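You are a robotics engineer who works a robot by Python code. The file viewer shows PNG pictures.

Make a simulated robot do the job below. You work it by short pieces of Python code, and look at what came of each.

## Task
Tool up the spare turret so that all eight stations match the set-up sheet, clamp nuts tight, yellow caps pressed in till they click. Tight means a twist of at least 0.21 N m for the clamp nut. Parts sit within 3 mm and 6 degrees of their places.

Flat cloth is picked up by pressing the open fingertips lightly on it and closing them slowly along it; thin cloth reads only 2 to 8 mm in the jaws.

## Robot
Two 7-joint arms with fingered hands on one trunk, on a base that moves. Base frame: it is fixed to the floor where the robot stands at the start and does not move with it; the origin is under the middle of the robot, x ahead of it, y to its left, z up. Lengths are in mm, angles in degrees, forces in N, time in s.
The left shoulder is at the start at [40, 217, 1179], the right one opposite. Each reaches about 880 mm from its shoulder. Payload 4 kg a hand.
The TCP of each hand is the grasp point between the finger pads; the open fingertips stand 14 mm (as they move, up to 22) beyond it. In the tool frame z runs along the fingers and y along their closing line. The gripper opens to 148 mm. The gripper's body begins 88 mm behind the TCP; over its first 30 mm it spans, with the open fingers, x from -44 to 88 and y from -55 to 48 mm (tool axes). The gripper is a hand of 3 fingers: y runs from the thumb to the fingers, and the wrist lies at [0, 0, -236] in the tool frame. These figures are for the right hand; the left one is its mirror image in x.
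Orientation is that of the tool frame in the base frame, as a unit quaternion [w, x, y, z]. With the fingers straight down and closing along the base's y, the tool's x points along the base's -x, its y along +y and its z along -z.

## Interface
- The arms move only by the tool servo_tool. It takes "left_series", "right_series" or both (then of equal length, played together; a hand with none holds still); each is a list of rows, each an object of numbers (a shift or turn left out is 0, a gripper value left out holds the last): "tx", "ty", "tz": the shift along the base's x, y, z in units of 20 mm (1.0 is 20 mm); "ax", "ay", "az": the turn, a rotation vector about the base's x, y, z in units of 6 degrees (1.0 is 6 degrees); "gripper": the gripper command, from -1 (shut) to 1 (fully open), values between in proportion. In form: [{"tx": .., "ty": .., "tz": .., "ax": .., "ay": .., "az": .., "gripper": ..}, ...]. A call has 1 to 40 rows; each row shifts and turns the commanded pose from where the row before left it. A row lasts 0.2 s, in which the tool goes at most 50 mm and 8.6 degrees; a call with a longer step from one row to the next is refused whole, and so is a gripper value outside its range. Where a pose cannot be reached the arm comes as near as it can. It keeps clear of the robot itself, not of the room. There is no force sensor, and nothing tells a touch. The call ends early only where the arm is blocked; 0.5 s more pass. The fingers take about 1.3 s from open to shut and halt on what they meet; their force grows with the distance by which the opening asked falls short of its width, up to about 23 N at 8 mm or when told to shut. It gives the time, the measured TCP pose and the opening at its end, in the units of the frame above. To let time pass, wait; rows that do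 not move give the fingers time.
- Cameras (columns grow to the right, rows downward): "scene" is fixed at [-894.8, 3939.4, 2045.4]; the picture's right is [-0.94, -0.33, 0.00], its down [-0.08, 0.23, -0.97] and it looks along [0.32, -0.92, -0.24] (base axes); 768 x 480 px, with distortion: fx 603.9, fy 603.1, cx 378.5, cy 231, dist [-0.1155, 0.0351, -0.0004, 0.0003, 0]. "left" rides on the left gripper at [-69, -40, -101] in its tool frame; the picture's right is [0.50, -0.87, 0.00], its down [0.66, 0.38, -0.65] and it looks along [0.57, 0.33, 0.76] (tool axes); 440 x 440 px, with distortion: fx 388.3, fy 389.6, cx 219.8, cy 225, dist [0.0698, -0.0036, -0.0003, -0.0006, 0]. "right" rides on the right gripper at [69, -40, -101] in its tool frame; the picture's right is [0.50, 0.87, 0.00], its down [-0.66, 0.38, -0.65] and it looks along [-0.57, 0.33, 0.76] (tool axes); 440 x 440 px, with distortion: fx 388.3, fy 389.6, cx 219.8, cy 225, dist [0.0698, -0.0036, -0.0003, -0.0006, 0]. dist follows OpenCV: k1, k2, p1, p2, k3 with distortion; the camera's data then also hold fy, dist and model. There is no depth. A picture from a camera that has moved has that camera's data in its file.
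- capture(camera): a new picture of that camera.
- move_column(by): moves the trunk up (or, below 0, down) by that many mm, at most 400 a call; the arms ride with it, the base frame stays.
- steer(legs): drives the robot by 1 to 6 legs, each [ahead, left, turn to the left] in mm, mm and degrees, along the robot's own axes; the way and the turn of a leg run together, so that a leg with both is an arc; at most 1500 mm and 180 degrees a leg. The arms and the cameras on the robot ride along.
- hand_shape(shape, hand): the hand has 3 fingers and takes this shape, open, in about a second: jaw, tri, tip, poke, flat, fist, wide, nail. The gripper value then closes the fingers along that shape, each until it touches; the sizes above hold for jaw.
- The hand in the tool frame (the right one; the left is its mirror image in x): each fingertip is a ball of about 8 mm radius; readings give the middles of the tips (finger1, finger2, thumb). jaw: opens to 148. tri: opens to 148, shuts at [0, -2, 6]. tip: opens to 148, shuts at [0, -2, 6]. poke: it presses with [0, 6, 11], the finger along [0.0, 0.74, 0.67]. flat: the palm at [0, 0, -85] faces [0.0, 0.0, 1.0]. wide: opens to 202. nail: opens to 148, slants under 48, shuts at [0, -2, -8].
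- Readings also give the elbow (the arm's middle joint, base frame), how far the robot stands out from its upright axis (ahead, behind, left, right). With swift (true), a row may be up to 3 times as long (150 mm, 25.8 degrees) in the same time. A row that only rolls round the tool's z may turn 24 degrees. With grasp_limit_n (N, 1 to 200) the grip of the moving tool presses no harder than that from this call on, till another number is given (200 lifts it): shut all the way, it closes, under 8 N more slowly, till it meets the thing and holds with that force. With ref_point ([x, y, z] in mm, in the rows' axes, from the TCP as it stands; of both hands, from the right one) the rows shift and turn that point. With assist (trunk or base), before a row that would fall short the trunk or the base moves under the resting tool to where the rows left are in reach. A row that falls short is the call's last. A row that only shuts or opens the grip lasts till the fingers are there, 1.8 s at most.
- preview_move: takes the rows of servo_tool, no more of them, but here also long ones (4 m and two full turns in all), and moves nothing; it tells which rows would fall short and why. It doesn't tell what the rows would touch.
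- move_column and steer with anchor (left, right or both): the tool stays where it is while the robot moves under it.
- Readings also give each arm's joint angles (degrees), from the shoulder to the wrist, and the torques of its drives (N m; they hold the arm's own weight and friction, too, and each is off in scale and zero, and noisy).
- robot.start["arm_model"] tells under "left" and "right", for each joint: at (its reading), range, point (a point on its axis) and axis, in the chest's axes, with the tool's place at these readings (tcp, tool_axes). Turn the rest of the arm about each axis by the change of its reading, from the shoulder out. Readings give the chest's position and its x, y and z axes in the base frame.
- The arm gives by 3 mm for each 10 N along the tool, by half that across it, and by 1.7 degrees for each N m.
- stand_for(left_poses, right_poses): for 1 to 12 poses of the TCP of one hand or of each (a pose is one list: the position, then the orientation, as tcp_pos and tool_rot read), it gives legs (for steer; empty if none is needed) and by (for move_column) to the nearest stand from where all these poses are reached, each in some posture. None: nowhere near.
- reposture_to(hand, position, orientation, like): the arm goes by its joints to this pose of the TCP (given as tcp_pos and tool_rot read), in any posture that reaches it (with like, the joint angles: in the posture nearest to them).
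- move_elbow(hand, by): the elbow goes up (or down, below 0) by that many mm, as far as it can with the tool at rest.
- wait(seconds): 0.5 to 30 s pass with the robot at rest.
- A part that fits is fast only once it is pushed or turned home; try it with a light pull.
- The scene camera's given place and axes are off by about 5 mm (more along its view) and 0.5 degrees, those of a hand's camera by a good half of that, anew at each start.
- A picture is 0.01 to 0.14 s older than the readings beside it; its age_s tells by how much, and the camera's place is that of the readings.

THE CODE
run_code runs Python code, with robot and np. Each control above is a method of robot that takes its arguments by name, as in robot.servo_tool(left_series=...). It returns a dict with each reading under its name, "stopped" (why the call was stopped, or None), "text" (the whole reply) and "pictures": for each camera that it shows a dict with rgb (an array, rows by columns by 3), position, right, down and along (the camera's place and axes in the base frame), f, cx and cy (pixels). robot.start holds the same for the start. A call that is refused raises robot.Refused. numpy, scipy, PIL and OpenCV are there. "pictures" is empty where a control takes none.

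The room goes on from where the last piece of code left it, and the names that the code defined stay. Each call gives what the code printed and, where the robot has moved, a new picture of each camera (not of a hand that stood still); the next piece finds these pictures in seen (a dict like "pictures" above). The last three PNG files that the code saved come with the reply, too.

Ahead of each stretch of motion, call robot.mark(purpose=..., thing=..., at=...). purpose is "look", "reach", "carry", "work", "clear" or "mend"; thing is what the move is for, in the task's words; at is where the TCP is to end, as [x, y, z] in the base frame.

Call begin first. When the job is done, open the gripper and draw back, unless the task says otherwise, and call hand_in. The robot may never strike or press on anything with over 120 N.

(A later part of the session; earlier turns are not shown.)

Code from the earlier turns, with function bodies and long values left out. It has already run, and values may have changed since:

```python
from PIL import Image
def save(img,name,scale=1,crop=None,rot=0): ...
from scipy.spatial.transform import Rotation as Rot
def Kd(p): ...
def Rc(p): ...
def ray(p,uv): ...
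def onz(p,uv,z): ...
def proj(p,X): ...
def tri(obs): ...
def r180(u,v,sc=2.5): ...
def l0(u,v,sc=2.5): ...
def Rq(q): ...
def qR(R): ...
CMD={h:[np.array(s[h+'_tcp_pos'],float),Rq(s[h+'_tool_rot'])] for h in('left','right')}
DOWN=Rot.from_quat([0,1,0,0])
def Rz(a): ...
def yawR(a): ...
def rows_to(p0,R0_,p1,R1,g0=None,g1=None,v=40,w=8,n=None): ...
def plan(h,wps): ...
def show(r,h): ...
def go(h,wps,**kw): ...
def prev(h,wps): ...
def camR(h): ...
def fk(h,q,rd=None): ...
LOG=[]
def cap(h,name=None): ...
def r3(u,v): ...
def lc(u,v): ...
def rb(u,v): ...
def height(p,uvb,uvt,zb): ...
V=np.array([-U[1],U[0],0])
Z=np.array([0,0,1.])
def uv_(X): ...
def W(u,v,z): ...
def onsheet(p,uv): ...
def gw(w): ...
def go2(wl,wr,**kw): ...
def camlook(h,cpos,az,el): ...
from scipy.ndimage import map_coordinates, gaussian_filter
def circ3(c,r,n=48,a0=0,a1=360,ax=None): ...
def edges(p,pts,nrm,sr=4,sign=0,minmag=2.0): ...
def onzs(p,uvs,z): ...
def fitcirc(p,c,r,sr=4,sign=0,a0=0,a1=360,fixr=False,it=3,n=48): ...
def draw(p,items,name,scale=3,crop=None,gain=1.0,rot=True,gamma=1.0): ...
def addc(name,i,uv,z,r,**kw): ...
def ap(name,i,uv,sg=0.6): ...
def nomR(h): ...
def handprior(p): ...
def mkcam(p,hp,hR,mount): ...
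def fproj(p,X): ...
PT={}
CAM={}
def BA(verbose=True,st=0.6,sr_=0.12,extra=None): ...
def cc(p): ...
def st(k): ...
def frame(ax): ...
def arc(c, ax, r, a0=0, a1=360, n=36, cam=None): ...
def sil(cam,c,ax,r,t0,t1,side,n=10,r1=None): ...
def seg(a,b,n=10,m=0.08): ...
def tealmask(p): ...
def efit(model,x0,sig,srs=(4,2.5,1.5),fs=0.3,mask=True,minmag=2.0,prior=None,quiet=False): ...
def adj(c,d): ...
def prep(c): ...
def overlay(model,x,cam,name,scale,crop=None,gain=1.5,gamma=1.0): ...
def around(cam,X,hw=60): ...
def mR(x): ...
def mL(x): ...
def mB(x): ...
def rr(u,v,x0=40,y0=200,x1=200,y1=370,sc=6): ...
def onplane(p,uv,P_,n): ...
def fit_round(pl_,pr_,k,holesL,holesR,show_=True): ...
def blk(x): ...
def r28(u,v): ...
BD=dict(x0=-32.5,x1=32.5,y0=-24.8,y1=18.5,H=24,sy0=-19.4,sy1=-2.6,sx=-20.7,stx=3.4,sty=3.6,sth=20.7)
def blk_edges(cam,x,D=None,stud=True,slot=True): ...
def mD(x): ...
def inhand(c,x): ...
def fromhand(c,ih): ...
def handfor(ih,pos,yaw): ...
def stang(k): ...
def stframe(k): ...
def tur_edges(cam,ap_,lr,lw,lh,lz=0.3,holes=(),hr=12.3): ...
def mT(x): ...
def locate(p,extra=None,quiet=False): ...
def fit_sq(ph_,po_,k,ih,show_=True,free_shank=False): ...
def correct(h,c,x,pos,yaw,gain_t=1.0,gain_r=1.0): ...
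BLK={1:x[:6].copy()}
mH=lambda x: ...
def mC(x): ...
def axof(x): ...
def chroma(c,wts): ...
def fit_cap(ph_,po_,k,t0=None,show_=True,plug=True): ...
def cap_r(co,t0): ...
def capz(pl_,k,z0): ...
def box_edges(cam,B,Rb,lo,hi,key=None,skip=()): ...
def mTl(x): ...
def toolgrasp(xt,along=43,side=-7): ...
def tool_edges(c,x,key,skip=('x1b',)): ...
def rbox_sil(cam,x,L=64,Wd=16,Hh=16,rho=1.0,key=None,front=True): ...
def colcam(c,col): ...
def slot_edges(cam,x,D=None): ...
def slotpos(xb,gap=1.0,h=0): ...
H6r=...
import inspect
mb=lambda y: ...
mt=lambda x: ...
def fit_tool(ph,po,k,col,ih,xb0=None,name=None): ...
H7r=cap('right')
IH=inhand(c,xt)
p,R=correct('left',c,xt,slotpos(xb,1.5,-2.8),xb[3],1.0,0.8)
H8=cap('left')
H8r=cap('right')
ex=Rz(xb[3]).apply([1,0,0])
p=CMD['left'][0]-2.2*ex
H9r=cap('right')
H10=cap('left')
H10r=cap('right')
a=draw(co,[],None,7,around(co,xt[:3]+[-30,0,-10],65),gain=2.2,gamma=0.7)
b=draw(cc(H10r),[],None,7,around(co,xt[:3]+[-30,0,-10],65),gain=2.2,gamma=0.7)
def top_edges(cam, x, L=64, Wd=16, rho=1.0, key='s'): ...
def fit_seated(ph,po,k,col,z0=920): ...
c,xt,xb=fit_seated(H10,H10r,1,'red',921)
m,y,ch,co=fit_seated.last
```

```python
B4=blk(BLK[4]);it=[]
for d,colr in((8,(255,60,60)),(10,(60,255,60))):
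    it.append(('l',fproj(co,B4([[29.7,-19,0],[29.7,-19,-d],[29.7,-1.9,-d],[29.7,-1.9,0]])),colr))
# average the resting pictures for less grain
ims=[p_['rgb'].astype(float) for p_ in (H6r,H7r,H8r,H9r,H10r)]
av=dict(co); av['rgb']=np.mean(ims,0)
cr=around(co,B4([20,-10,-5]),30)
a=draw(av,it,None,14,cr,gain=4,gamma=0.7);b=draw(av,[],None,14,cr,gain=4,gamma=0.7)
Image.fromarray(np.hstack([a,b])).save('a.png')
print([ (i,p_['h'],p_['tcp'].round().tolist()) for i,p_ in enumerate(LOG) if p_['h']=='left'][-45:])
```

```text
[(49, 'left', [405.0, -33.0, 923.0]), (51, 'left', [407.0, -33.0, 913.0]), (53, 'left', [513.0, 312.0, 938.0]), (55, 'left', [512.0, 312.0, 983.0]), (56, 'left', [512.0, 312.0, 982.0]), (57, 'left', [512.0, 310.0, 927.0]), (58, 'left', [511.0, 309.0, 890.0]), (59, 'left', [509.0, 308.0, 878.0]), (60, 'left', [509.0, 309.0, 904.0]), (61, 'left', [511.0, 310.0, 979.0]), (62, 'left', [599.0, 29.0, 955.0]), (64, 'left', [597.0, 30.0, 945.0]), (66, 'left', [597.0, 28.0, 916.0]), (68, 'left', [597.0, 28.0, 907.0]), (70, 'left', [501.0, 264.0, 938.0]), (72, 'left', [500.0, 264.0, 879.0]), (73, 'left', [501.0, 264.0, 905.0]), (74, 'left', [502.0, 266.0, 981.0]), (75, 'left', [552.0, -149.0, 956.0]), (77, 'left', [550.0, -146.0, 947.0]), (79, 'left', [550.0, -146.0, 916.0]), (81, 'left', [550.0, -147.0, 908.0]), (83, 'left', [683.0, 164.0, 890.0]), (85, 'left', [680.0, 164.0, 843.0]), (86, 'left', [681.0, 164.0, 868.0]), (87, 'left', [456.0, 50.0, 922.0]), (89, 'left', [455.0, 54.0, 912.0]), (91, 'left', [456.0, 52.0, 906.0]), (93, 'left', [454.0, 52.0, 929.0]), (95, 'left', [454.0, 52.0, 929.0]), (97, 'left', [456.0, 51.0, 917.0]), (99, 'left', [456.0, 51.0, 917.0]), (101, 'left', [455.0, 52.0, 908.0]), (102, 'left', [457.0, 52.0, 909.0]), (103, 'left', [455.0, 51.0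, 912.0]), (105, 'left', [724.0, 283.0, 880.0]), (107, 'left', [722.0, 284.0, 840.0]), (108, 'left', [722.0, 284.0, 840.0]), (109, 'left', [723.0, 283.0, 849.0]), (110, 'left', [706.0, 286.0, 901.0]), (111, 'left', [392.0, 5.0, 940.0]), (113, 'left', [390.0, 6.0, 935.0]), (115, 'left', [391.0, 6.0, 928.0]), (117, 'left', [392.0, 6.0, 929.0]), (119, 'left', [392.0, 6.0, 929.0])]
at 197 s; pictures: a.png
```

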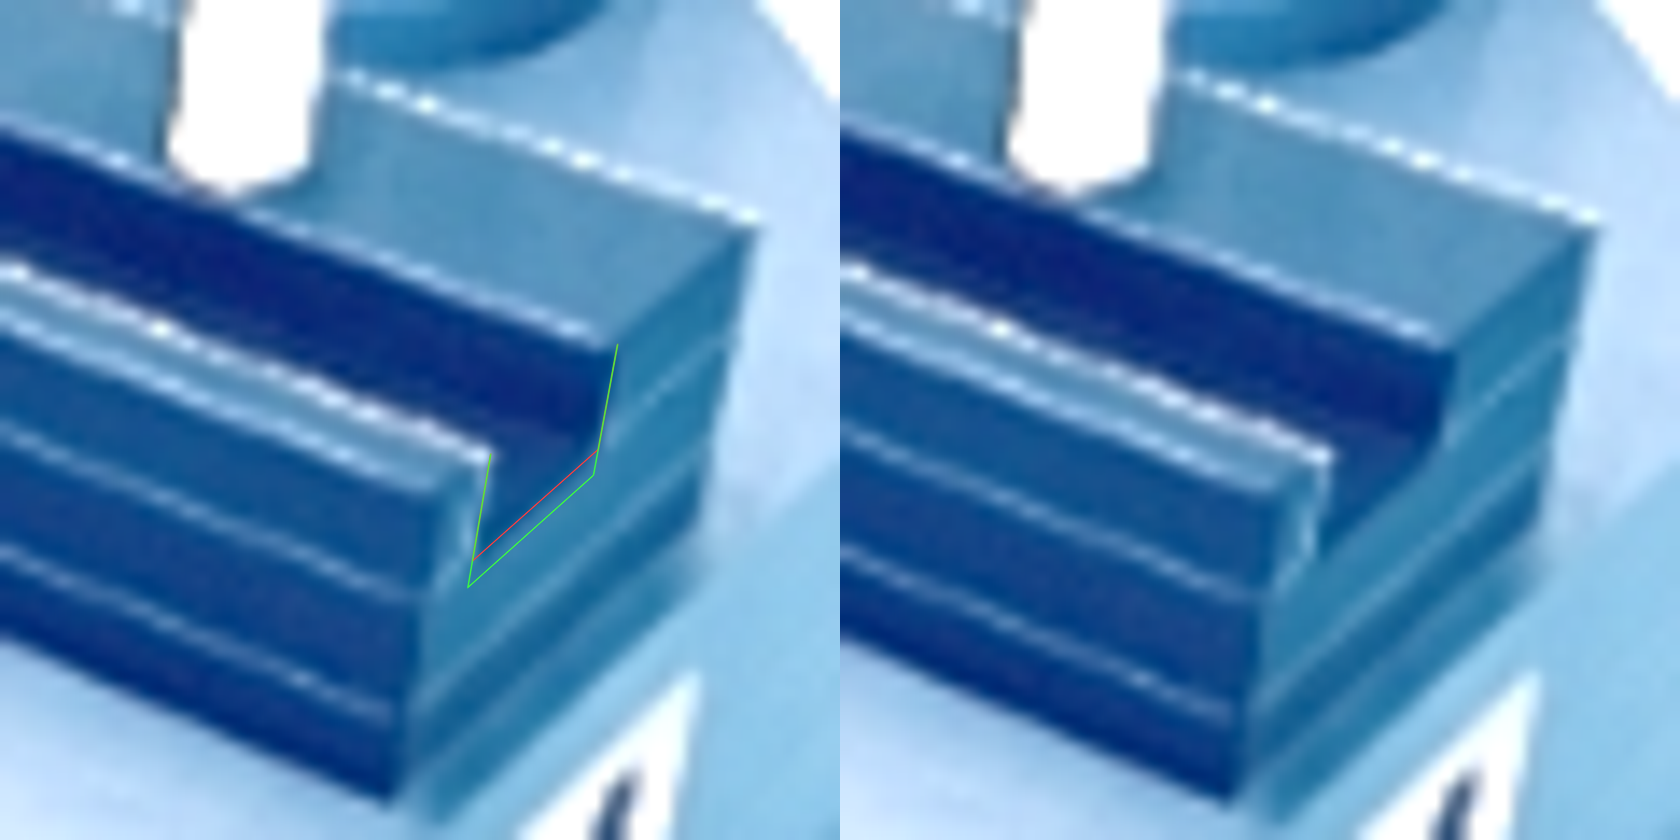

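```python
def yaw_of(R): 
    a=(R*DOWN.inv()); v=a.apply([1,0,0]); return np.degrees(np.arctan2(v[1],v[0]))
last=None
for i,p_ in enumerate(LOG):
    key=(p_['h'],tuple((p_['tcp']/30).round()))
    if p_['h']=='left' and i<113 and key==last: continue
    if p_['h']=='left': last=key
    if p_['h']=='right' and i>30: continue
    print(i,p_['h'],uv_(p_['tcp']).round(),'yaw %.0f'%yaw_of(p_['rot']),'tilt %.0f'%np.degrees(np.arccos(-p_['rot'].apply(Z)[2])),p_.get('J'))
```

```text
0 right [ 449.  -11. 1214.] yaw -40 tilt 41 [118.8, 30.6, -73.1, 129.6, -142.1, 135.7, 168.8]
1 right [ 460. -271. 1108.] yaw -30 tilt 8 [116.6, 64.8, -93.6, 107.5, -124.4, 144.8, 108.8]
2 right [ 378.  -61. 1133.] yaw -0 tilt 0 [107.1, 36.2, -70.8, 122.5, -111.7, 134.4, 132.8]
3 left [ 515.  336. 1102.] yaw 0 tilt 0 [113.9, 29.4, -104.0, 72.6, -108.4, 115.8, -87.0]
4 right [ 436. -296. 1107.] yaw -43 tilt 8 [116.5, 64.7, -93.6, 107.4, -124.4, 144.7, 108.9]
5 left [ 520.  346. 1060.] yaw 95 tilt 0 [106.6, 50.9, -91.3, 104.6, -119.1, 122.1, 30.6]
6 right [ 487. -212. 1030.] yaw 42 tilt 19 [95.6, 65.5, -82.6, 111.1, -103.9, 103.9, 48.3]
7 left [ 520.  348. 1011.] yaw 170 tilt 0 [92.5, 51.5, -80.3, 107.5, -129.6, 125.6, 105.5]
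8 right [ 487. -212. 1030.] yaw 42 tilt 19 [95.6, 65.5, -82.6, 111.1, -103.9, 103.9, 48.3]
9 left [523. 351. 936.] yaw 170 tilt 0 [82.4, 52.3, -80.2, 108.2, -132.9, 116.9, 109.4]
10 right [ 487. -212. 1030.] yaw 42 tilt 19 [95.6, 65.5, -82.6, 111.1, -103.9, 103.9, 48.3]
11 left [521. 351. 892.] yaw 170 tilt 0 [76.5, 52.0, -80.3, 107.4, -135.0, 111.7, 111.4]
13 right [ 487. -212. 1030.] yaw 42 tilt 19 [95.6, 65.5, -82.6, 111.1, -103.9, 103.9, 48.3]
14 left [522. 352. 978.] yaw 170 tilt 0 [87.7, 52.4, -79.9, 108.0, -131.2, 121.9, 106.7]
15 right [ 488. -211. 1030.] yaw 42 tilt 19 [95.5, 65.5, -82.5, 111.2, -103.9, 103.8, 48.4]
16 left [620.  75. 968.] yaw 170 tilt 0 [88.9, 7.0, -82.2, 68.8, -134.6, 119.3, 114.2]
17 right [ 488. -211. 1030.] yaw 42 tilt 19 [95.6, 65.4, -82.5, 111.5, -104.0, 103.9, 48.6]
18 left [623.  74. 940.] yaw 170 tilt 0 [86.2, 6.6, -82.6, 67.6, -135.4, 116.7, 114.7]
19 right [ 487. -214. 1030.] yaw 42 tilt 19 [95.6, 65.5, -82.5, 111.4, -104.0, 103.9, 48.6]
21 right [ 487. -214. 1030.] yaw 42 tilt 19 [95.6, 65.4, -82.5, 111.3, -104.0, 103.9, 48.5]
22 left [524. 436. 938.] yaw 170 tilt 0 [83.3, 61.4, -81.3, 103.0, -130.4, 114.1, 96.9]
23 right [ 487. -211. 1032.] yaw 42 tilt 19 [96.9, 65.5, -84.4, 111.1, -103.1, 102.9, 48.5]
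24 left [427.  -1. 969.] yaw 170 tilt 0 [83.8, 1.9, -78.2, 106.0, -139.7, 129.3, 149.8]
25 right [ 488. -211. 1030.] yaw 42 tilt 19 [97.0, 65.4, -84.3, 111.3, -103.2, 102.9, 48.9]
27 right [ 488. -213. 1031.] yaw 42 tilt 19 [97.0, 65.4, -84.4, 111.3, -103.2, 102.9, 48.8]
28 left [430.  -4. 918.] yaw 170 tilt 0 [78.5, 2.1, -81.8, 105.0, -143.3, 125.0, 150.5]
29 right [ 488. -212. 1030.] yaw 42 tilt 19 [96.9, 65.4, -84.4, 111.2, -103.2, 102.9, 48.8]
30 left [521. 522. 936.] yaw 170 tilt 0 [84.3, 67.8, -82.9, 93.8, -128.7, 112.0, 82.6]
32 left [512. 189. 962.] yaw 170 tilt 0 [83.8, 30.6, -77.3, 109.2, -136.5, 125.6, 126.7]
34 left [511. 188. 918.] yaw 170 tilt 0 [78.6, 30.7, -78.7, 109.0, -139.6, 121.6, 128.2]
36 left [426. 504. 938.] yaw 167 tilt 0 [78.2, 80.1, -77.2, 116.4, -128.1, 112.3, 89.2]
38 left [427. 507. 883.] yaw 167 tilt 0 [70.5, 79.4, -78.8, 115.0, -128.2, 101.6, 94.0]
41 left [426. 507. 904.] yaw 167 tilt 0 [72.8, 80.1, -77.5, 115.7, -127.8, 105.3, 92.0]
43 left [427. 507. 979.] yaw 167 tilt 0 [82.5, 79.8, -73.8, 115.7, -129.4, 121.9, 83.8]
45 left [402.  62. 960.] yaw 167 tilt 1 [81.7, 10.6, -77.6, 119.0, -139.2, 131.4, 150.0]
49 left [402.  61. 923.] yaw 167 tilt 2 [78.2, 10.4, -81.0, 117.8, -142.0, 128.8, 150.3]
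51 left [404.  61. 913.] yaw 167 tilt 2 [77.1, 10.7, -81.8, 117.5, -142.8, 127.8, 150.3]
53 left [427. 422. 938.] yaw 166 tilt 0 [79.0, 71.2, -77.3, 124.8, -130.1, 115.4, 104.3]
55 left [426. 421. 983.] yaw 166 tilt 0 [84.4, 71.0, -74.5, 124.8, -128.8, 123.4, 100.6]
57 left [426. 420. 927.] yaw 167 tilt 0 [75.3, 71.3, -75.2, 125.6, -131.2, 113.9, 106.1]
58 left [427. 418. 890.] yaw 167 tilt 0 [69.6, 70.9, -75.9, 124.8, -133.0, 107.9, 108.7]
59 left [425. 417. 878.] yaw 166 tilt 0 [68.2, 70.2, -76.6, 124.3, -134.2, 106.9, 108.9]
60 left [425. 418. 904.] yaw 166 tilt 0 [71.4, 70.7, -75.4, 125.1, -132.8, 110.9, 107.1]
61 left [426. 419. 979.] yaw 166 tilt 0 [84.0, 70.6, -74.9, 125.1, -128.9, 122.7, 101.6]
62 left [576. 166. 955.] yaw 32 tilt 2 [94.9, 24.3, -94.9, 93.2, -120.7, 104.8, -8.8]
66 left [575. 164. 916.] yaw 34 tilt 3 [91.4, 23.3, -96.9, 93.8, -124.4, 102.3, -4.4]
68 left [575. 165. 907.] yaw 34 tilt 4 [90.5, 23.3, -97.1, 93.8, -125.0, 101.5, -3.8]
70 left [426. 372. 938.] yaw -13 tilt 0 [102.2, 64.4, -106.4, 128.4, -119.5, 99.0, -57.3]
72 left [426. 372. 879.] yaw -13 tilt 0 [93.6, 63.5, -108.3, 127.0, -125.0, 91.8, -53.3]
73 left [427. 373. 905.] yaw -13 tilt 0 [97.3, 64.0, -107.1, 127.8, -122.9, 95.5, -55.4]
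74 left [428. 374. 981.] yaw -13 tilt 0 [107.0, 64.7, -103.1, 128.1, -116.4, 105.6, -61.2]
75 left [571. -18. 956.] yaw 121 tilt 4 [88.5, -0.1, -85.0, 76.1, -131.5, 110.6, 84.5]
79 left [569. -15. 916.] yaw 119 tilt 8 [83.0, 2.7, -84.9, 81.0, -134.4, 104.6, 86.6]
81 left [569. -17. 908.] yaw 119 tilt 8 [82.2, 2.5, -85.2, 80.7, -135.0, 103.9, 87.0]
83 left [627. 317. 890.] yaw 160 tilt 0 [80.7, 36.5, -83.7, 79.4, -132.7, 108.6, 90.8]
85 left [624. 316. 843.] yaw 160 tilt 0 [75.5, 35.5, -83.3, 77.6, -133.9, 103.6, 92.5]
86 left [625. 316. 868.] yaw 160 tilt 0 [78.2, 36.3, -83.6, 79.0, -133.3, 106.2, 91.9]
87 left [432. 153. 922.] yaw 160 tilt 0 [78.2, 27.4, -80.6, 123.9, -139.4, 123.1, 135.5]
89 left [431. 158. 912.] yaw 160 tilt 0 [77.3, 28.1, -81.2, 124.2, -140.2, 122.4, 135.5]
93 left [430. 155. 929.] yaw -178 tilt 0 [76.0, 27.2, -76.4, 124.4, -142.8, 128.9, 153.8]
101 left [431. 156. 908.] yaw -178 tilt 0 [73.7, 27.4, -77.9, 123.7, -144.8, 126.9, 153.8]
105 left [640. 442. 880.] yaw -65 tilt 0 [93.9, 42.9, -112.1, 67.5, -105.1, 86.8, -144.9]
107 left [638. 442. 840.] yaw -65 tilt 0 [89.3, 42.1, -111.4, 65.7, -105.1, 82.7, -143.3]
110 left [622. 441. 901.] yaw -65 tilt 0 [97.4, 46.1, -112.7, 74.5, -106.5, 88.9, -141.6]
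111 left [380.  95. 940.] yaw -13 tilt 4 [92.2, 19.3, -93.9, 130.9, -123.9, 100.0, -9.5]
113 left [378.  96. 935.] yaw -13 tilt 5 [92.2, 18.6, -95.2, 132.6, -127.0, 100.4, -6.9]
115 left [379.  96. 928.] yaw -15 tilt 5 [92.0, 18.4, -96.2, 132.5, -127.7, 100.0, -7.6]
117 left [380.  96. 929.] yaw -15 tilt 4 [91.9, 18.4, -96.2, 132.2, -127.6, 99.9, -7.9]
119 left [380.  96. 929.] yaw -15 tilt 5 [92.1, 18.5, -96.1, 132.1, -127.4, 100.0, -8.1]
at 197 s; pictures: none, as the robot has not moved
```

```python
Image.fromarray(np.hstack([draw(LOG[i],[],None,2,gain=1.4) for i in (1,2)])).save('a.png')
Image.fromarray(np.hstack([draw(LOG[i],[],None,2,gain=1.4) for i in (4,0)])).save('b.png')
print(list(CAM.keys()) if isinstance(CAM,dict) else len(CAM), list(PT.keys()))
```

```text
[0, 1, 2, 3, 4, 5, 7, 8] ['rb1', 'rb1i', 'c81', 'c12', 'c23', 'c34', 'c45', 'c56', 'c78', 'c67', 'lr_nr', 'lr_fr', 's1_rl', 's1_rr', 's1_fr', 's1_fl', 's1_stud', 'sheet_bl', 'top.', 'up.', '8bl', '8tr', 'gtip', 'rr_fl', 'rr_nl', 'rr_fr', 'rr_nr', 'nutA', 'nutB', 'nutC', 'or', 'wh', 'pu', 'cap1', 'sheet_br', 'bt1', 'bt2', 'bt3', 'bt4', 'benchc', 'h1', 'h2', 'h3', 'h4', 'h5', 'h6', 'h7', 'h8']
at 197 s; pictures: a.png, b.png
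```

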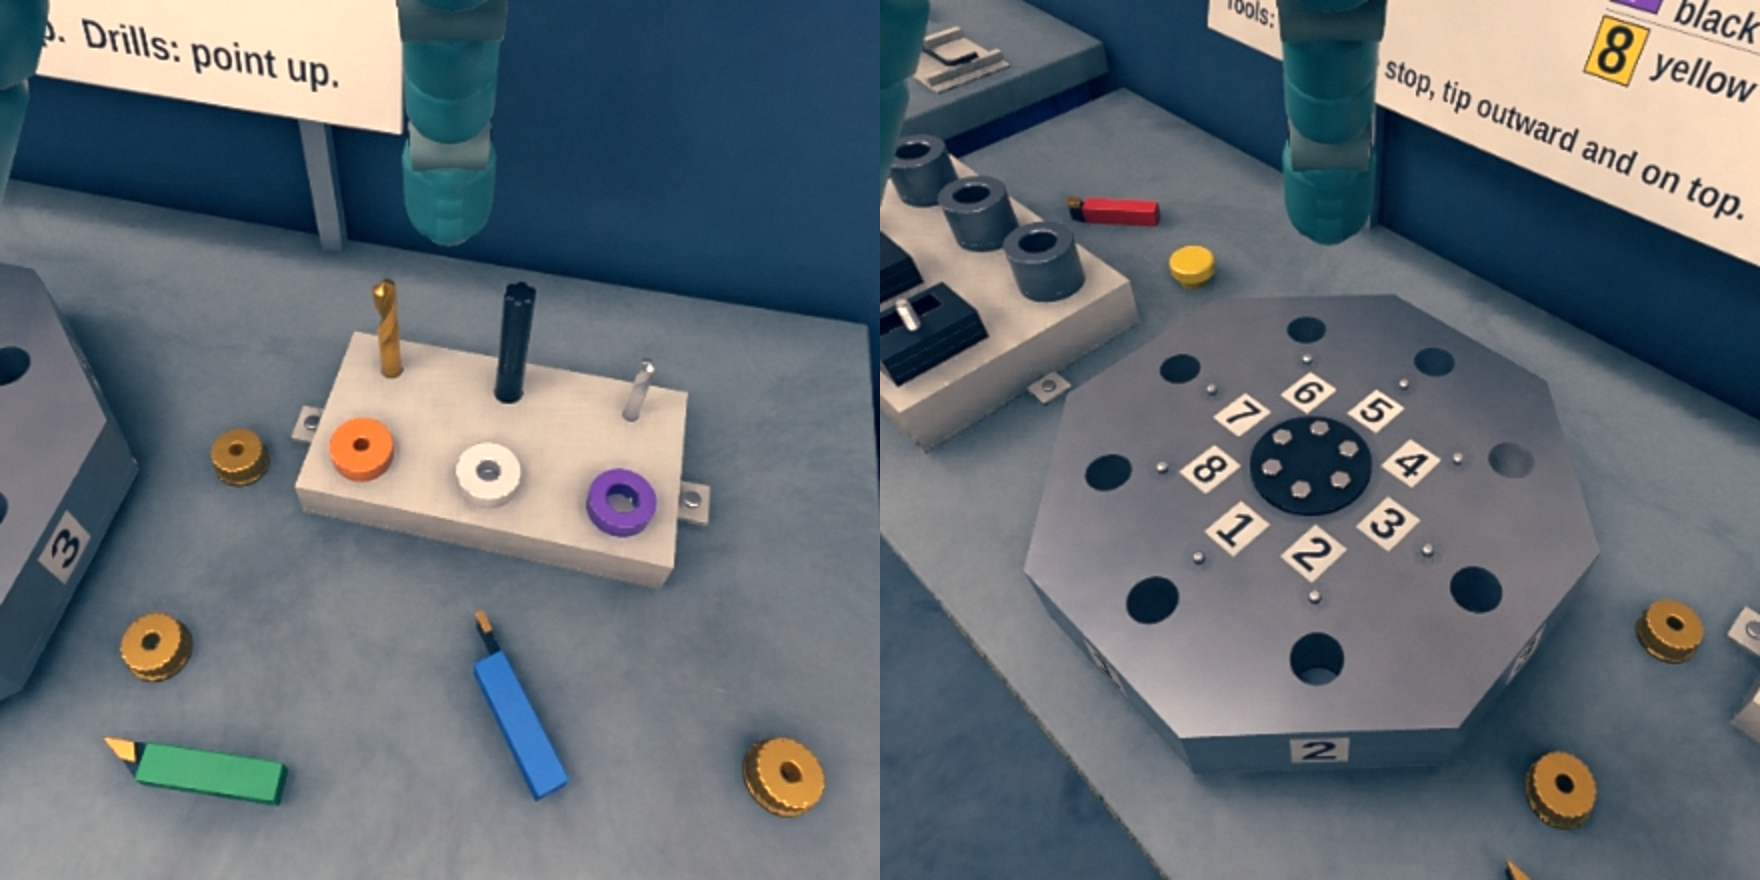

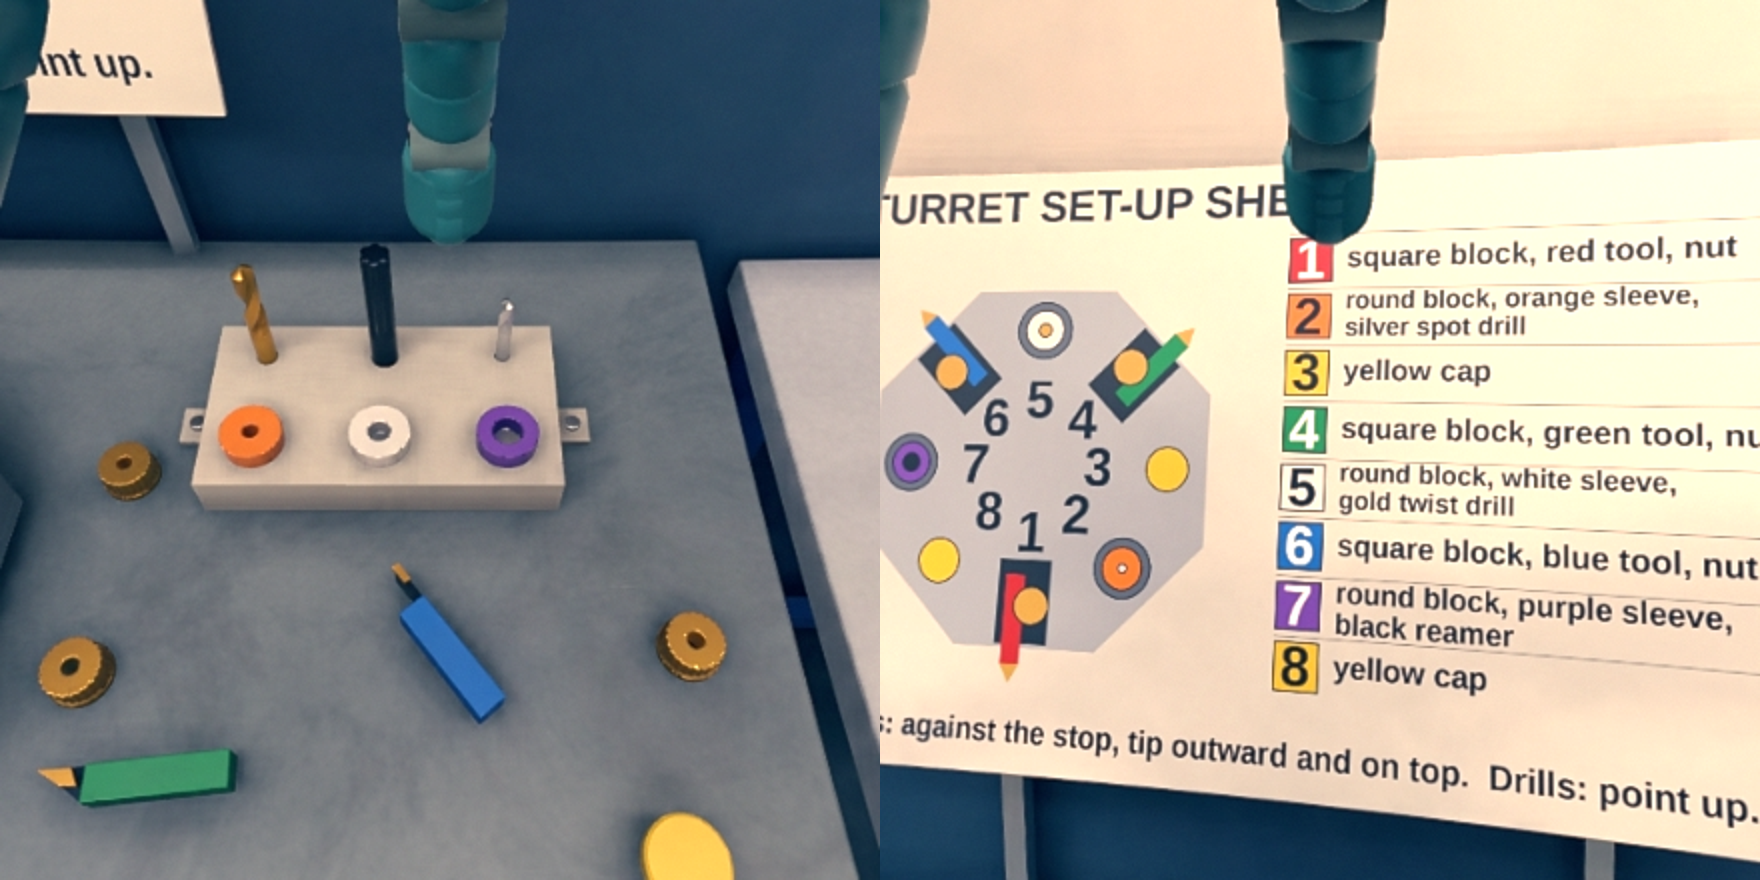

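```python
c1=prep(cc(LOG[1]));c4=prep(cc(LOG[4]))
ZT=818.4
def px2(u,v): return np.array([439.5-(u+.5)/2+.0,439.5-(v+.5)/2+.0])
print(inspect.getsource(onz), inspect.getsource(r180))
g_r=onz(c4,r180(232,768,2),ZT+16); g_f=onz(c4,r180(82,781,2),ZT+16)
b_r=onz(c4,r180(492,708,2),ZT+16); b_f=onz(c4,r180(411,603,2),ZT+16)
TOOL={}
for col,a,b in(('green',g_r,g_f),('blue',b_r,b_f)):
    yw=np.degrees(np.arctan2(*(b-a)[[1,0]])); print(col,a,b,np.linalg.norm(b-a),yw)
    cs=[colcam(c_,col) for c_ in (c1,c4)]
    mt=lambda x: sum([rbox_sil(c_,np.r_[x[:2],ZT+16,x[2],0,0],key='k') for c_ in cs],[])
    x,sd=efit(mt,[a[0],a[1],yw],[3,3,3],srs=(5,3,1.5)); TOOL[col]=np.r_[x[:2],ZT+16,x[2],0,0]; print(TOOL[col],sd,uv_(TOOL[col][:3]))
print(PT['nutB'],uv_(PT['nutB']))
```

```text
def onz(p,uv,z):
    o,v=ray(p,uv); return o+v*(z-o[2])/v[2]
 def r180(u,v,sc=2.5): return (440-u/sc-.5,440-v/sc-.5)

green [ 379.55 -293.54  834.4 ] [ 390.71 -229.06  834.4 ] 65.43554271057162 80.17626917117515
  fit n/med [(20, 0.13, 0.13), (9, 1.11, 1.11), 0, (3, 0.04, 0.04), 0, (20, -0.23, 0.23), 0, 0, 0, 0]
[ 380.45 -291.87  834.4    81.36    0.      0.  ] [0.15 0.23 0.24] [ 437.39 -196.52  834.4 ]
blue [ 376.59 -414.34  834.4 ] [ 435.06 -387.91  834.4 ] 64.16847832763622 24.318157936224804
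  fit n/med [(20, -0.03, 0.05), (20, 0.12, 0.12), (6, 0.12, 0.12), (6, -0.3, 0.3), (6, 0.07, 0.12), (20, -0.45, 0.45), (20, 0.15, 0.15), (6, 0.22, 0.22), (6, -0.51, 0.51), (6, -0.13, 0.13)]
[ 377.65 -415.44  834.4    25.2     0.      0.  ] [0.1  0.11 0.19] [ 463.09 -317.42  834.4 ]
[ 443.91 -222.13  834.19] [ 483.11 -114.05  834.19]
at 197 s; pictures: none, as the robot has not moved
```

```python
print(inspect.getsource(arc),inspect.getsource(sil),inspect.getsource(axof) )
for k in ('c23','c34','nutA','nutB','nutC','rr_nl','rr_fl','sheet_bl','sheet_br','top.','up.','8bl','8tr'): print(k,uv_(PT[k]))
a=draw(av,[],None,10,around(co,PT['nutB']-[0,0,8],35),gain=2.2,gamma=0.8)
b=draw(av,[],None,10,around(co,PT['nutA']-[0,0,8],35),gain=2.2,gamma=0.8)
Image.fromarray(np.hstack([a,b])).save('a.png')
```

```text
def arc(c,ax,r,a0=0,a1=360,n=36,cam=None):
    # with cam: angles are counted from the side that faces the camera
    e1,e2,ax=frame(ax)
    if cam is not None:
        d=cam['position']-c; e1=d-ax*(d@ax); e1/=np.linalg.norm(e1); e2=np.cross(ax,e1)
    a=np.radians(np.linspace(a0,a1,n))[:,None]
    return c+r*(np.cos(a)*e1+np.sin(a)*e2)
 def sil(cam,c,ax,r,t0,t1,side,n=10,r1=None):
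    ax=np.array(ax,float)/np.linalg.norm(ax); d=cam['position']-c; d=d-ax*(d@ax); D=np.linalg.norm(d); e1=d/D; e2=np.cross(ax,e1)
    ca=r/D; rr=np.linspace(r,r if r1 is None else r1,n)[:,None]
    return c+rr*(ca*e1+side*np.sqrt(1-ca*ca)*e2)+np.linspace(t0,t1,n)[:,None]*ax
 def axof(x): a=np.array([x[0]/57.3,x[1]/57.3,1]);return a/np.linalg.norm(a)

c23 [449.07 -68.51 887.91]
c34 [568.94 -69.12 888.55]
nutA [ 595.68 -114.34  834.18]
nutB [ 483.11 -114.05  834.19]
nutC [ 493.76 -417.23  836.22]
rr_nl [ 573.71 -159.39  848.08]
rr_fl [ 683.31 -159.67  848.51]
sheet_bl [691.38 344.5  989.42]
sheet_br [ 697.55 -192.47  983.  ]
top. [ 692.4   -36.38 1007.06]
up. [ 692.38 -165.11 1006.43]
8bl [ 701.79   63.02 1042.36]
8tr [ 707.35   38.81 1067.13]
at 197 s; pictures: a.png
```

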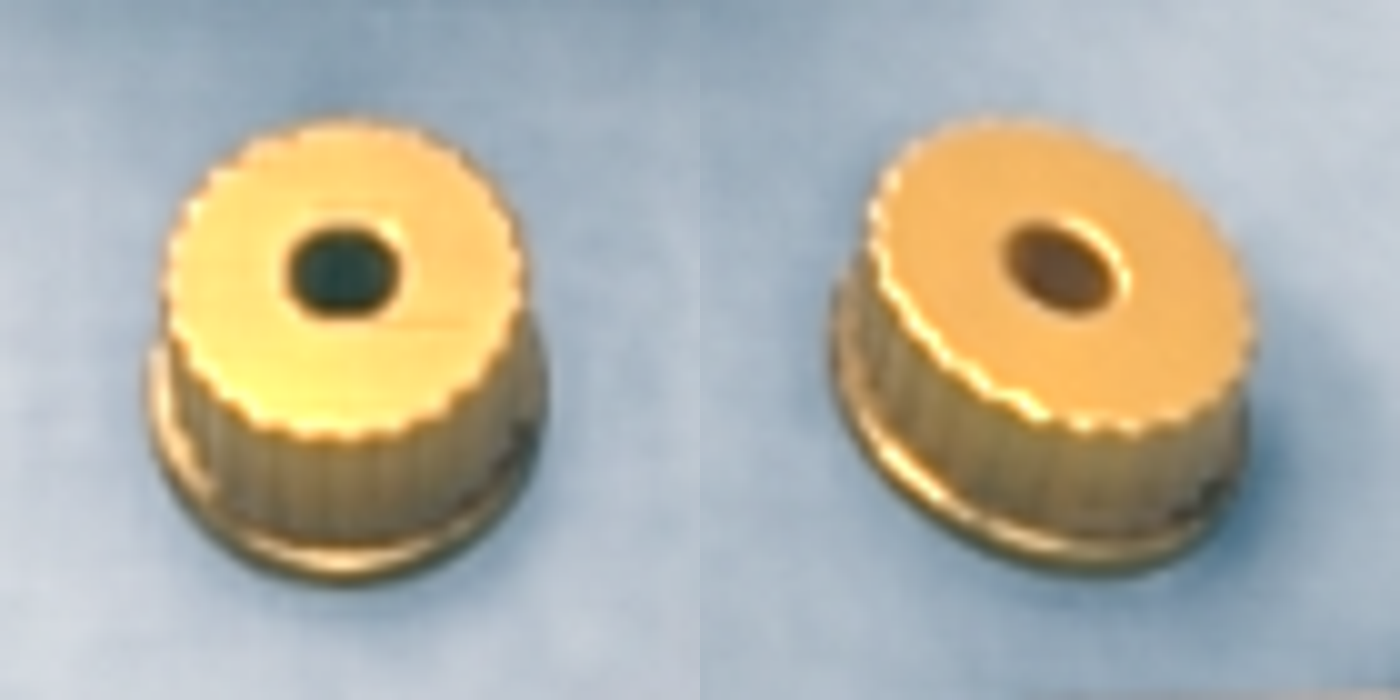

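```python
def goldcam(c):
    q=dict(c);im=c['rgb'].astype(float);ch_=(im[...,0]-im[...,2])
    q['f32']=np.dstack([gaussian_filter(ch_,0.5)]*3);q['teal']=tealmask(c);return q
ND=dict(R=15,Rf=17,H=16,rh=4.5)
def nut_edges(cam,x,D=None,flange=True):
    # x: centre of the top face, two tilts
    D=D or ND; ax=axof(x[3:5]); t=np.array(x[:3],float)
    out=[(cam,arc(t,ax,D['R'],110,250,20,cam=cam)),(cam,arc(t,ax,D['rh'],0,345,20,cam=cam))]
    if flange: out.append((cam,arc(t-ax*(D['H']-.5),ax,D['Rf'],-85,85,22,cam=cam)))
    return out
cav=prep(dict(co,rgb=av['rgb'].astype(np.uint8))); 
for k_ in ('f32','teal'): cav.pop(k_,None)
cav=prep(cav); c2=prep(cc(LOG[2]))
cs=[goldcam(c_) for c_ in (cav,c1,c2,c4)]
NUT={}
for k in ('nutB','nutA'):
    mn=lambda y: sum([nut_edges(c_,np.r_[y[:2],ZT+y[4],0,0],dict(R=y[2],Rf=y[3],H=y[4],rh=y[5])) for c_ in cs],[])
    y,sd=efit(mn,[*PT[k][:2],15,17,16,4.5],[2,2,2,2,2,1],srs=(4,2,1.5)); print(k,y,sd); NUT[k]=np.r_[y[:2],ZT+y[4]]
    Image.fromarray(np.hstack([overlay(mn,y,c_,None,8,around(c_,PT[k]-[0,0,8],30),gain=1.8) for c_ in cs])).save(k+'.png')
```

```text
fit n/med [(20, -0.18, 0.18), (20, 0.05, 0.1), (22, -0.04, 0.28), (20, 0.22, 0.22), (20, -0.09, 0.21), (21, -0.0, 0.16), (20, 0.78, 0.78), (20, -0.26, 0.68), (21, -0.38, 0.45), (20, -0.21, 0.21), (20, -0.18, 0.4), (22, 0.17, 0.17)]
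nutB [ 444.1  -222.33   14.18   15.3    15.61    4.08] [0.07 0.09 0.09 0.08 0.19 0.07]
  fit n/med [(20, -0.06, 0.07), (20, 0.11, 0.12), (22, -0.07, 0.4), (20, 0.19, 0.2), (20, -0.19, 0.2), (22, -0.07, 0.27), (20, 0.39, 0.4), (20, 0.07, 0.42), (22, -0.24, 0.33), (20, -0.29, 0.29), (17, -0.15, 0.21), (22, 0.2, 0.2)]
nutA [ 553.42 -248.78   14.28   15.06   15.92    3.74] [0.12 0.09 0.11 0.11 0.21 0.07]
at 197 s; pictures: nutB.png, nutA.png
```

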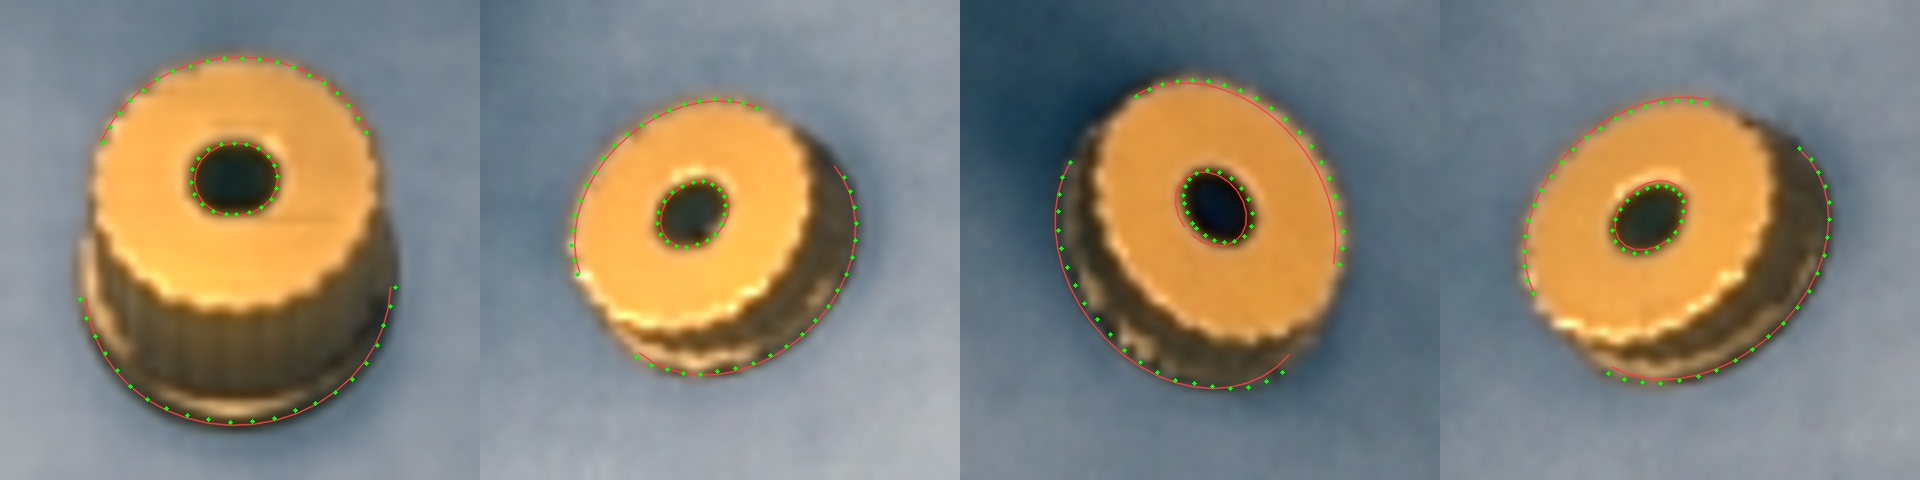

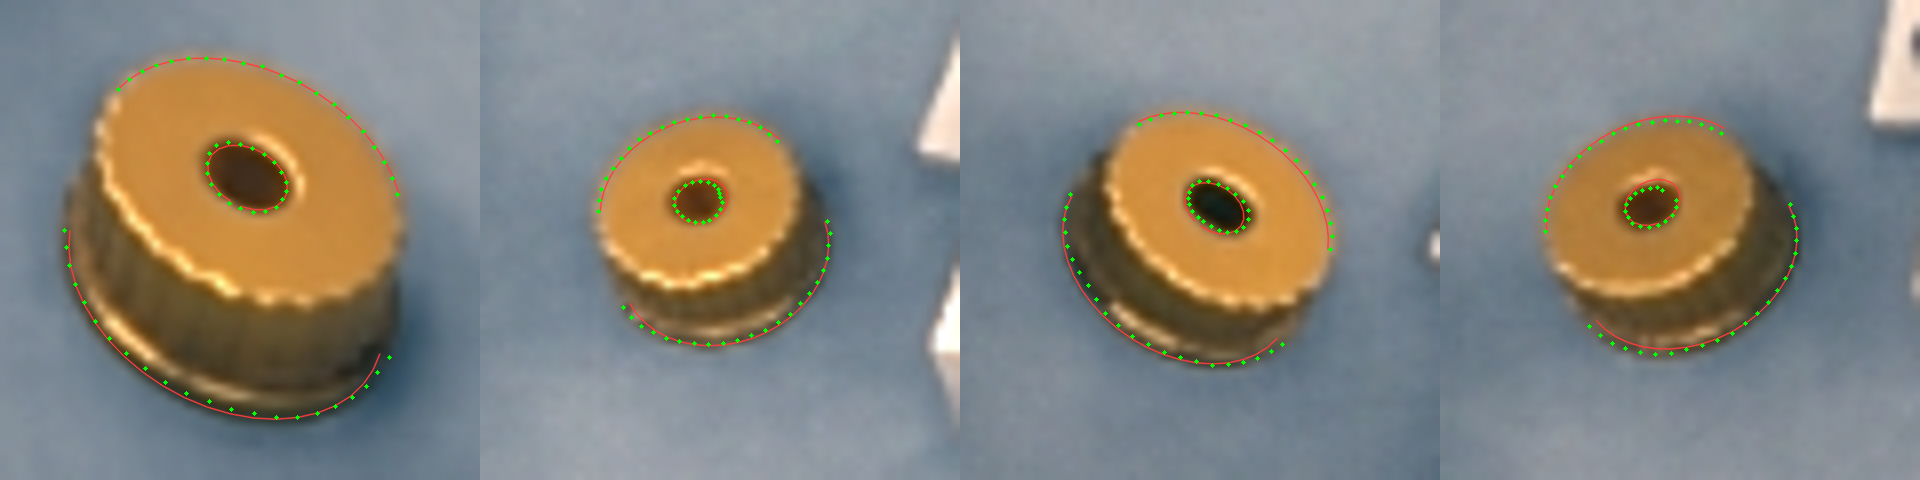

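```python
ND=dict(R=14.2,Rf=15.3,H=16,rh=4.1)
pL,RL=camlook('left',W(455,500,1060),-95,-17); print(uv_(pL),yaw_of(RL))
p0=CMD['left'][0]
nb=np.r_[NUT['nutB'][:2],0]; YN=106.7
wl=[dict(p=p0+[0,0,25],n=2),dict(p=p0+[0,10,80],g=gw(70),n=3,ramp=True),dict(p=pL,R=RL,g=1.0,ramp=True)]
wr=[dict(p=nb+[0,0,965]-8*V,R=yawR(YN),g=gw(40),ramp=True),dict(p=nb+[0,0,895]-2*V,v=25)]
prev('left',wl);prev('right',wr)
```

```text
[ 472.36  380.02 1016.82] 119.27612410517901
22 every row is in reach
left fingertips at the last pose, as now bent (base frame): [[528.0, 271.0, 1006.0], [546.0, 238.0, 1025.0], [571.0, 267.0, 1005.0]]
12 every row is in reach
right fingertips at the last pose, as now bent (base frame): [[426.0, -304.0, 890.0], [385.0, -168.0, 889.0], [523.0, -201.0, 890.0]]
at 197 s; pictures: scene
```

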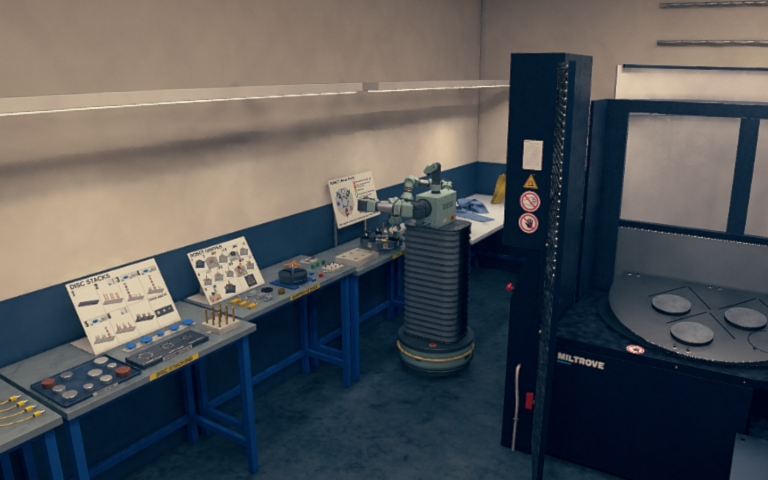

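```python
robot.mark(purpose='reach',thing='clamp nut for station 1 (left hand draws back from the red tool)',at=[float(v) for v in wr[-1]['p']])
r=go2(wl,wr)
N0=cap('right');N0l=cap('left')
Image.fromarray(np.hstack([draw(N0,[],None,2,gain=1.5),draw(N0l,[],None,2,gain=1.5)])).save('a.png')
cn=goldcam(prep(cc(N0)))
mn=lambda y: nut_edges(cn,np.r_[y[:3],0,0])
y,sd=efit(mn,NUT['nutB'],[2,2,1],srs=(7,3,1.5)); print(y,sd,'hand',cn['hp'],cn['hp']-CMD['right'][0])
overlay(mn,y,cn,'b.png',7,around(cn,y-[0,0,8],60),gain=1.8)
```

```text
left t 203.3 pos [ 547.7  260.8 1017. ] err [ 0.59 -0.36  0.18] roterr [-0.19  0.12  0.14] w 147.5 stop None
   J [78.1, 75.3, -68.9, 110.5, -93.9, 92.9, 44.8] T [10.57, 1.48, 7.57, 0.62, 0.21, -0.16, 0.03]
right t 203.3 pos [ 443.9 -224.4  895.8] err [ 0.26 -0.12  0.8 ] roterr [-0.   -0.   -0.03] w 39.0 stop None
   J [90.0, 43.1, -99.9, 117.2, -124.2, 97.2, 15.0] T [16.81, 0.02, 5.79, 0.05, 0.09, -0.12, -0.04]
cap 121 right cam-in-read [ 66.69 -39.   -98.8 ] cam-in-cmd [ 66.9  -39.19 -99.6 ]
cap 122 left cam-in-read [ -70.07  -40.21 -102.65] cam-in-cmd [ -69.87  -40.55 -102.35]
  fit n/med [(20, -0.03, 0.19), (18, 0.89, 0.89), (21, -0.02, 0.21)]
[ 444.15 -223.63  833.5 ] [0.13 0.14 0.39] hand [ 443.1  -223.37  894.73] [-0.54  0.91 -0.27]
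at 203 s; pictures: scene, right, left, a.png, b.png
```

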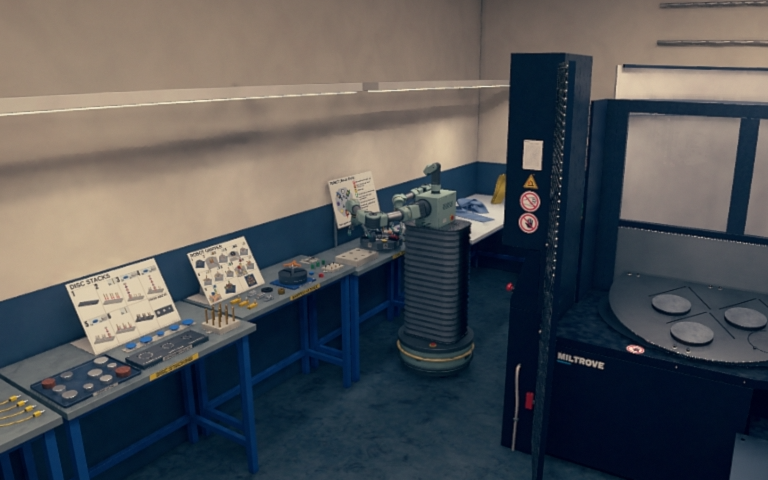

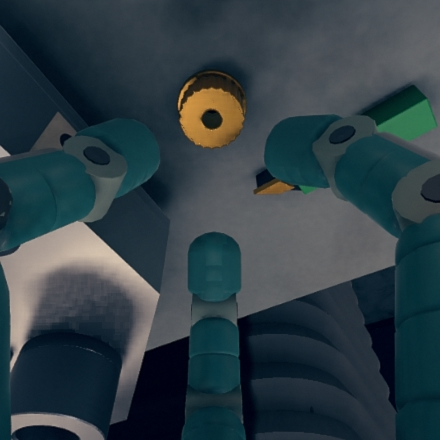

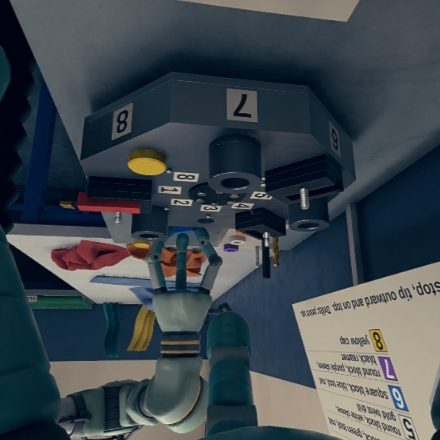

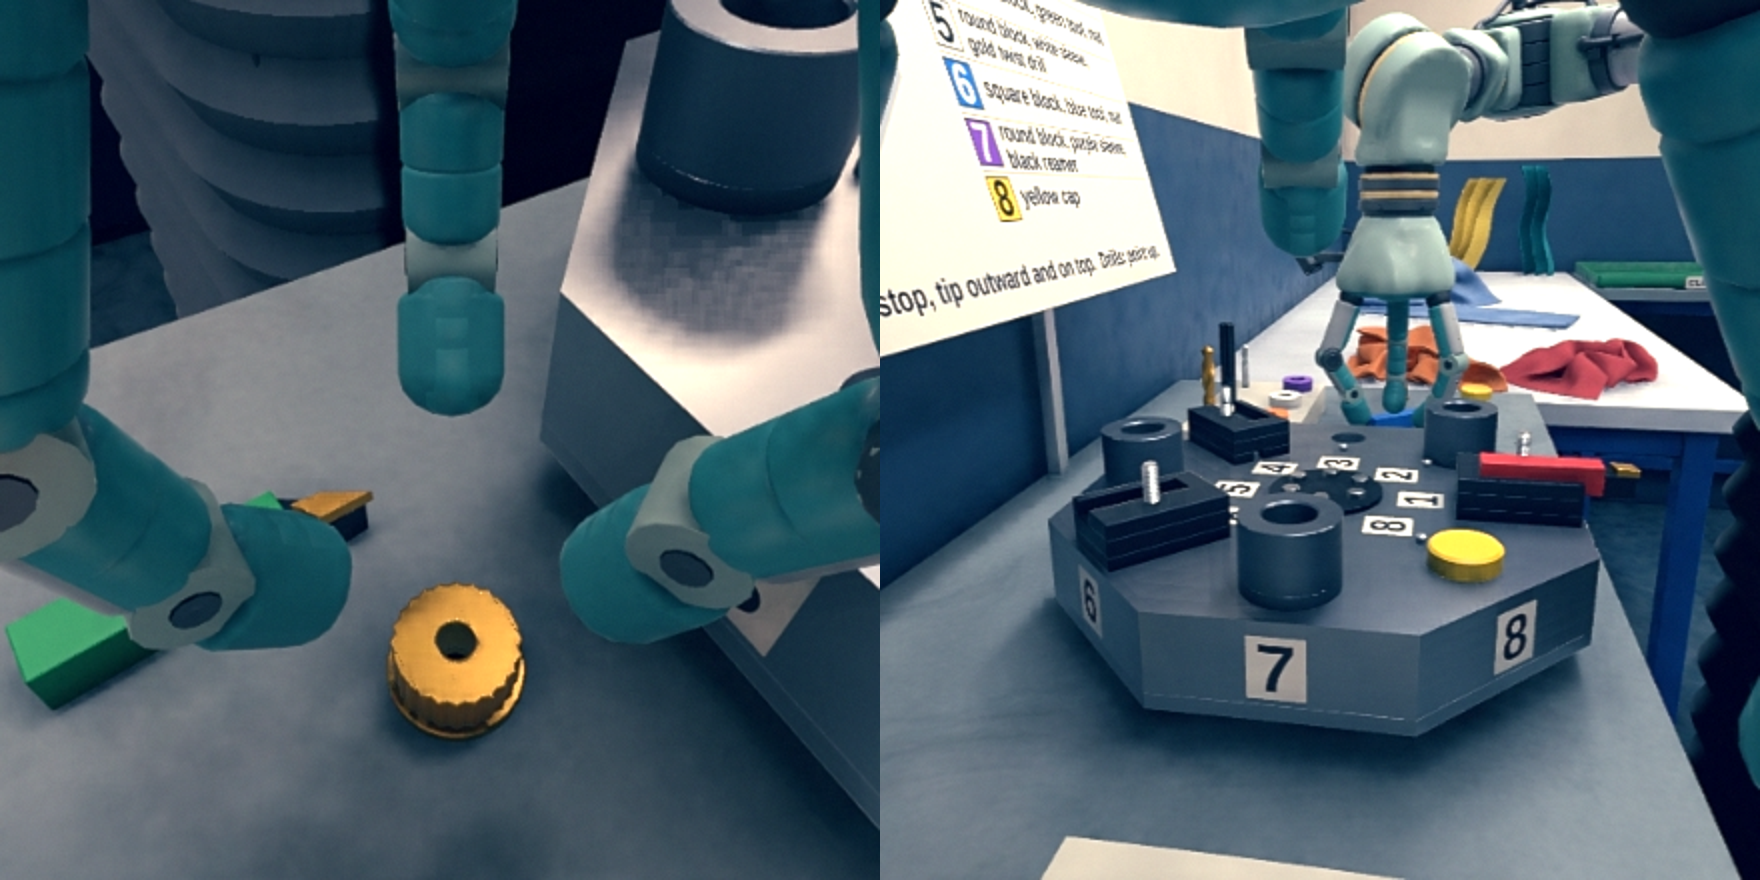

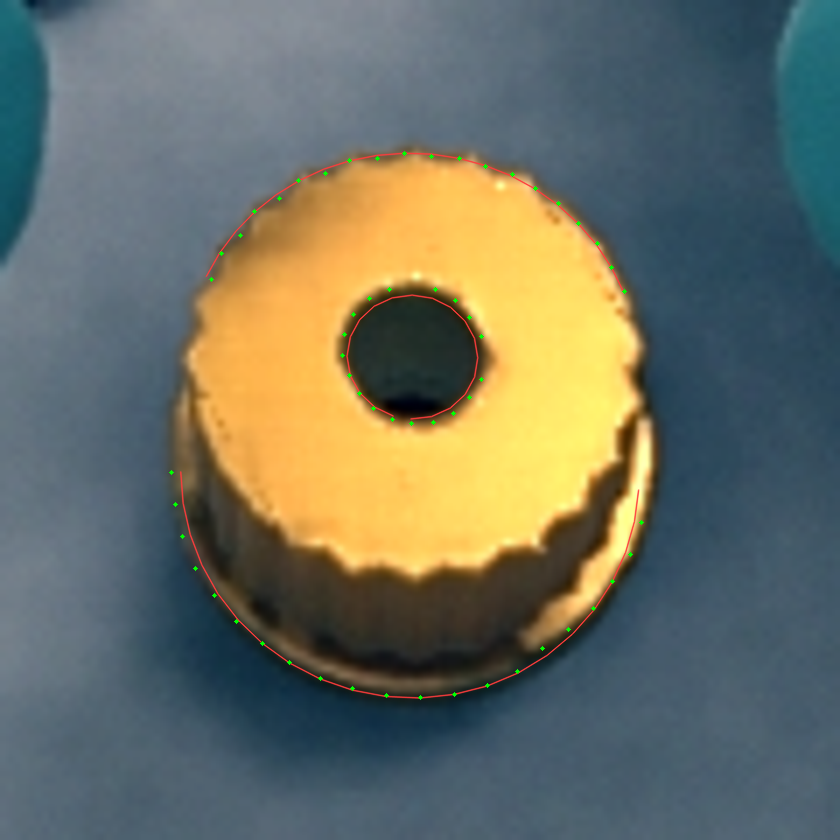

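```python
ND=dict(R=14.3,Rf=15.9,H=16,rh=4.5)
mn=lambda y: nut_edges(cn,np.r_[y[:3],0,0])
y,sd=efit(mn,[*y[:2],834.4],[2,2,.5],srs=(3,1.5)); print(y)
p=CMD['right'][0]+(np.r_[y[:2],y[2]+5.3]-cn['hp'])
robot.mark(purpose='reach',thing='clamp nut for station 1',at=[float(v) for v in p])
r=go('right',[dict(p=p+[0,0,10],v=20),dict(p=p,n=2)])
N1=cap('right')
cn=goldcam(prep(cc(N1)))
y,sd=efit(mn,y,[2,2,1],srs=(6,3,1.5)); print(y,sd,'hand',cn['hp'],'in hand',cn['hR'].inv().apply(y-cn['hp']))
draw(N1,[],'a.png',2,gain=1.5)
```

```text
fit n/med [(20, -0.39, 0.39), (20, 0.02, 0.22), (15, -0.68, 0.68)]
[ 444.15 -223.53  833.51]
right t 204.9 pos [ 445.2 -223.6  840. ] err [0.51 0.85 0.93] roterr [-0.   -0.   -0.03] w 39.0 stop None
   J [83.4, 42.2, -101.9, 114.4, -128.9, 92.1, 16.6] T [16.18, 0.01, 5.77, 0.27, 0.02, -0.17, -0.05]
cap 123 right cam-in-read [ 68.38 -38.71 -97.6 ] cam-in-cmd [ 67.73 -39.41 -98.53]
  fit n/med [(19, -0.06, 0.2), (20, 0.1, 0.19), (9, -1.3, 1.3)]
[ 444.42 -222.21  832.68] [0.22 0.23 0.38] hand [ 444.49 -223.46  838.31] in hand [-1.22 -0.28  5.63]
at 205 s; pictures: scene, right, a.png
```

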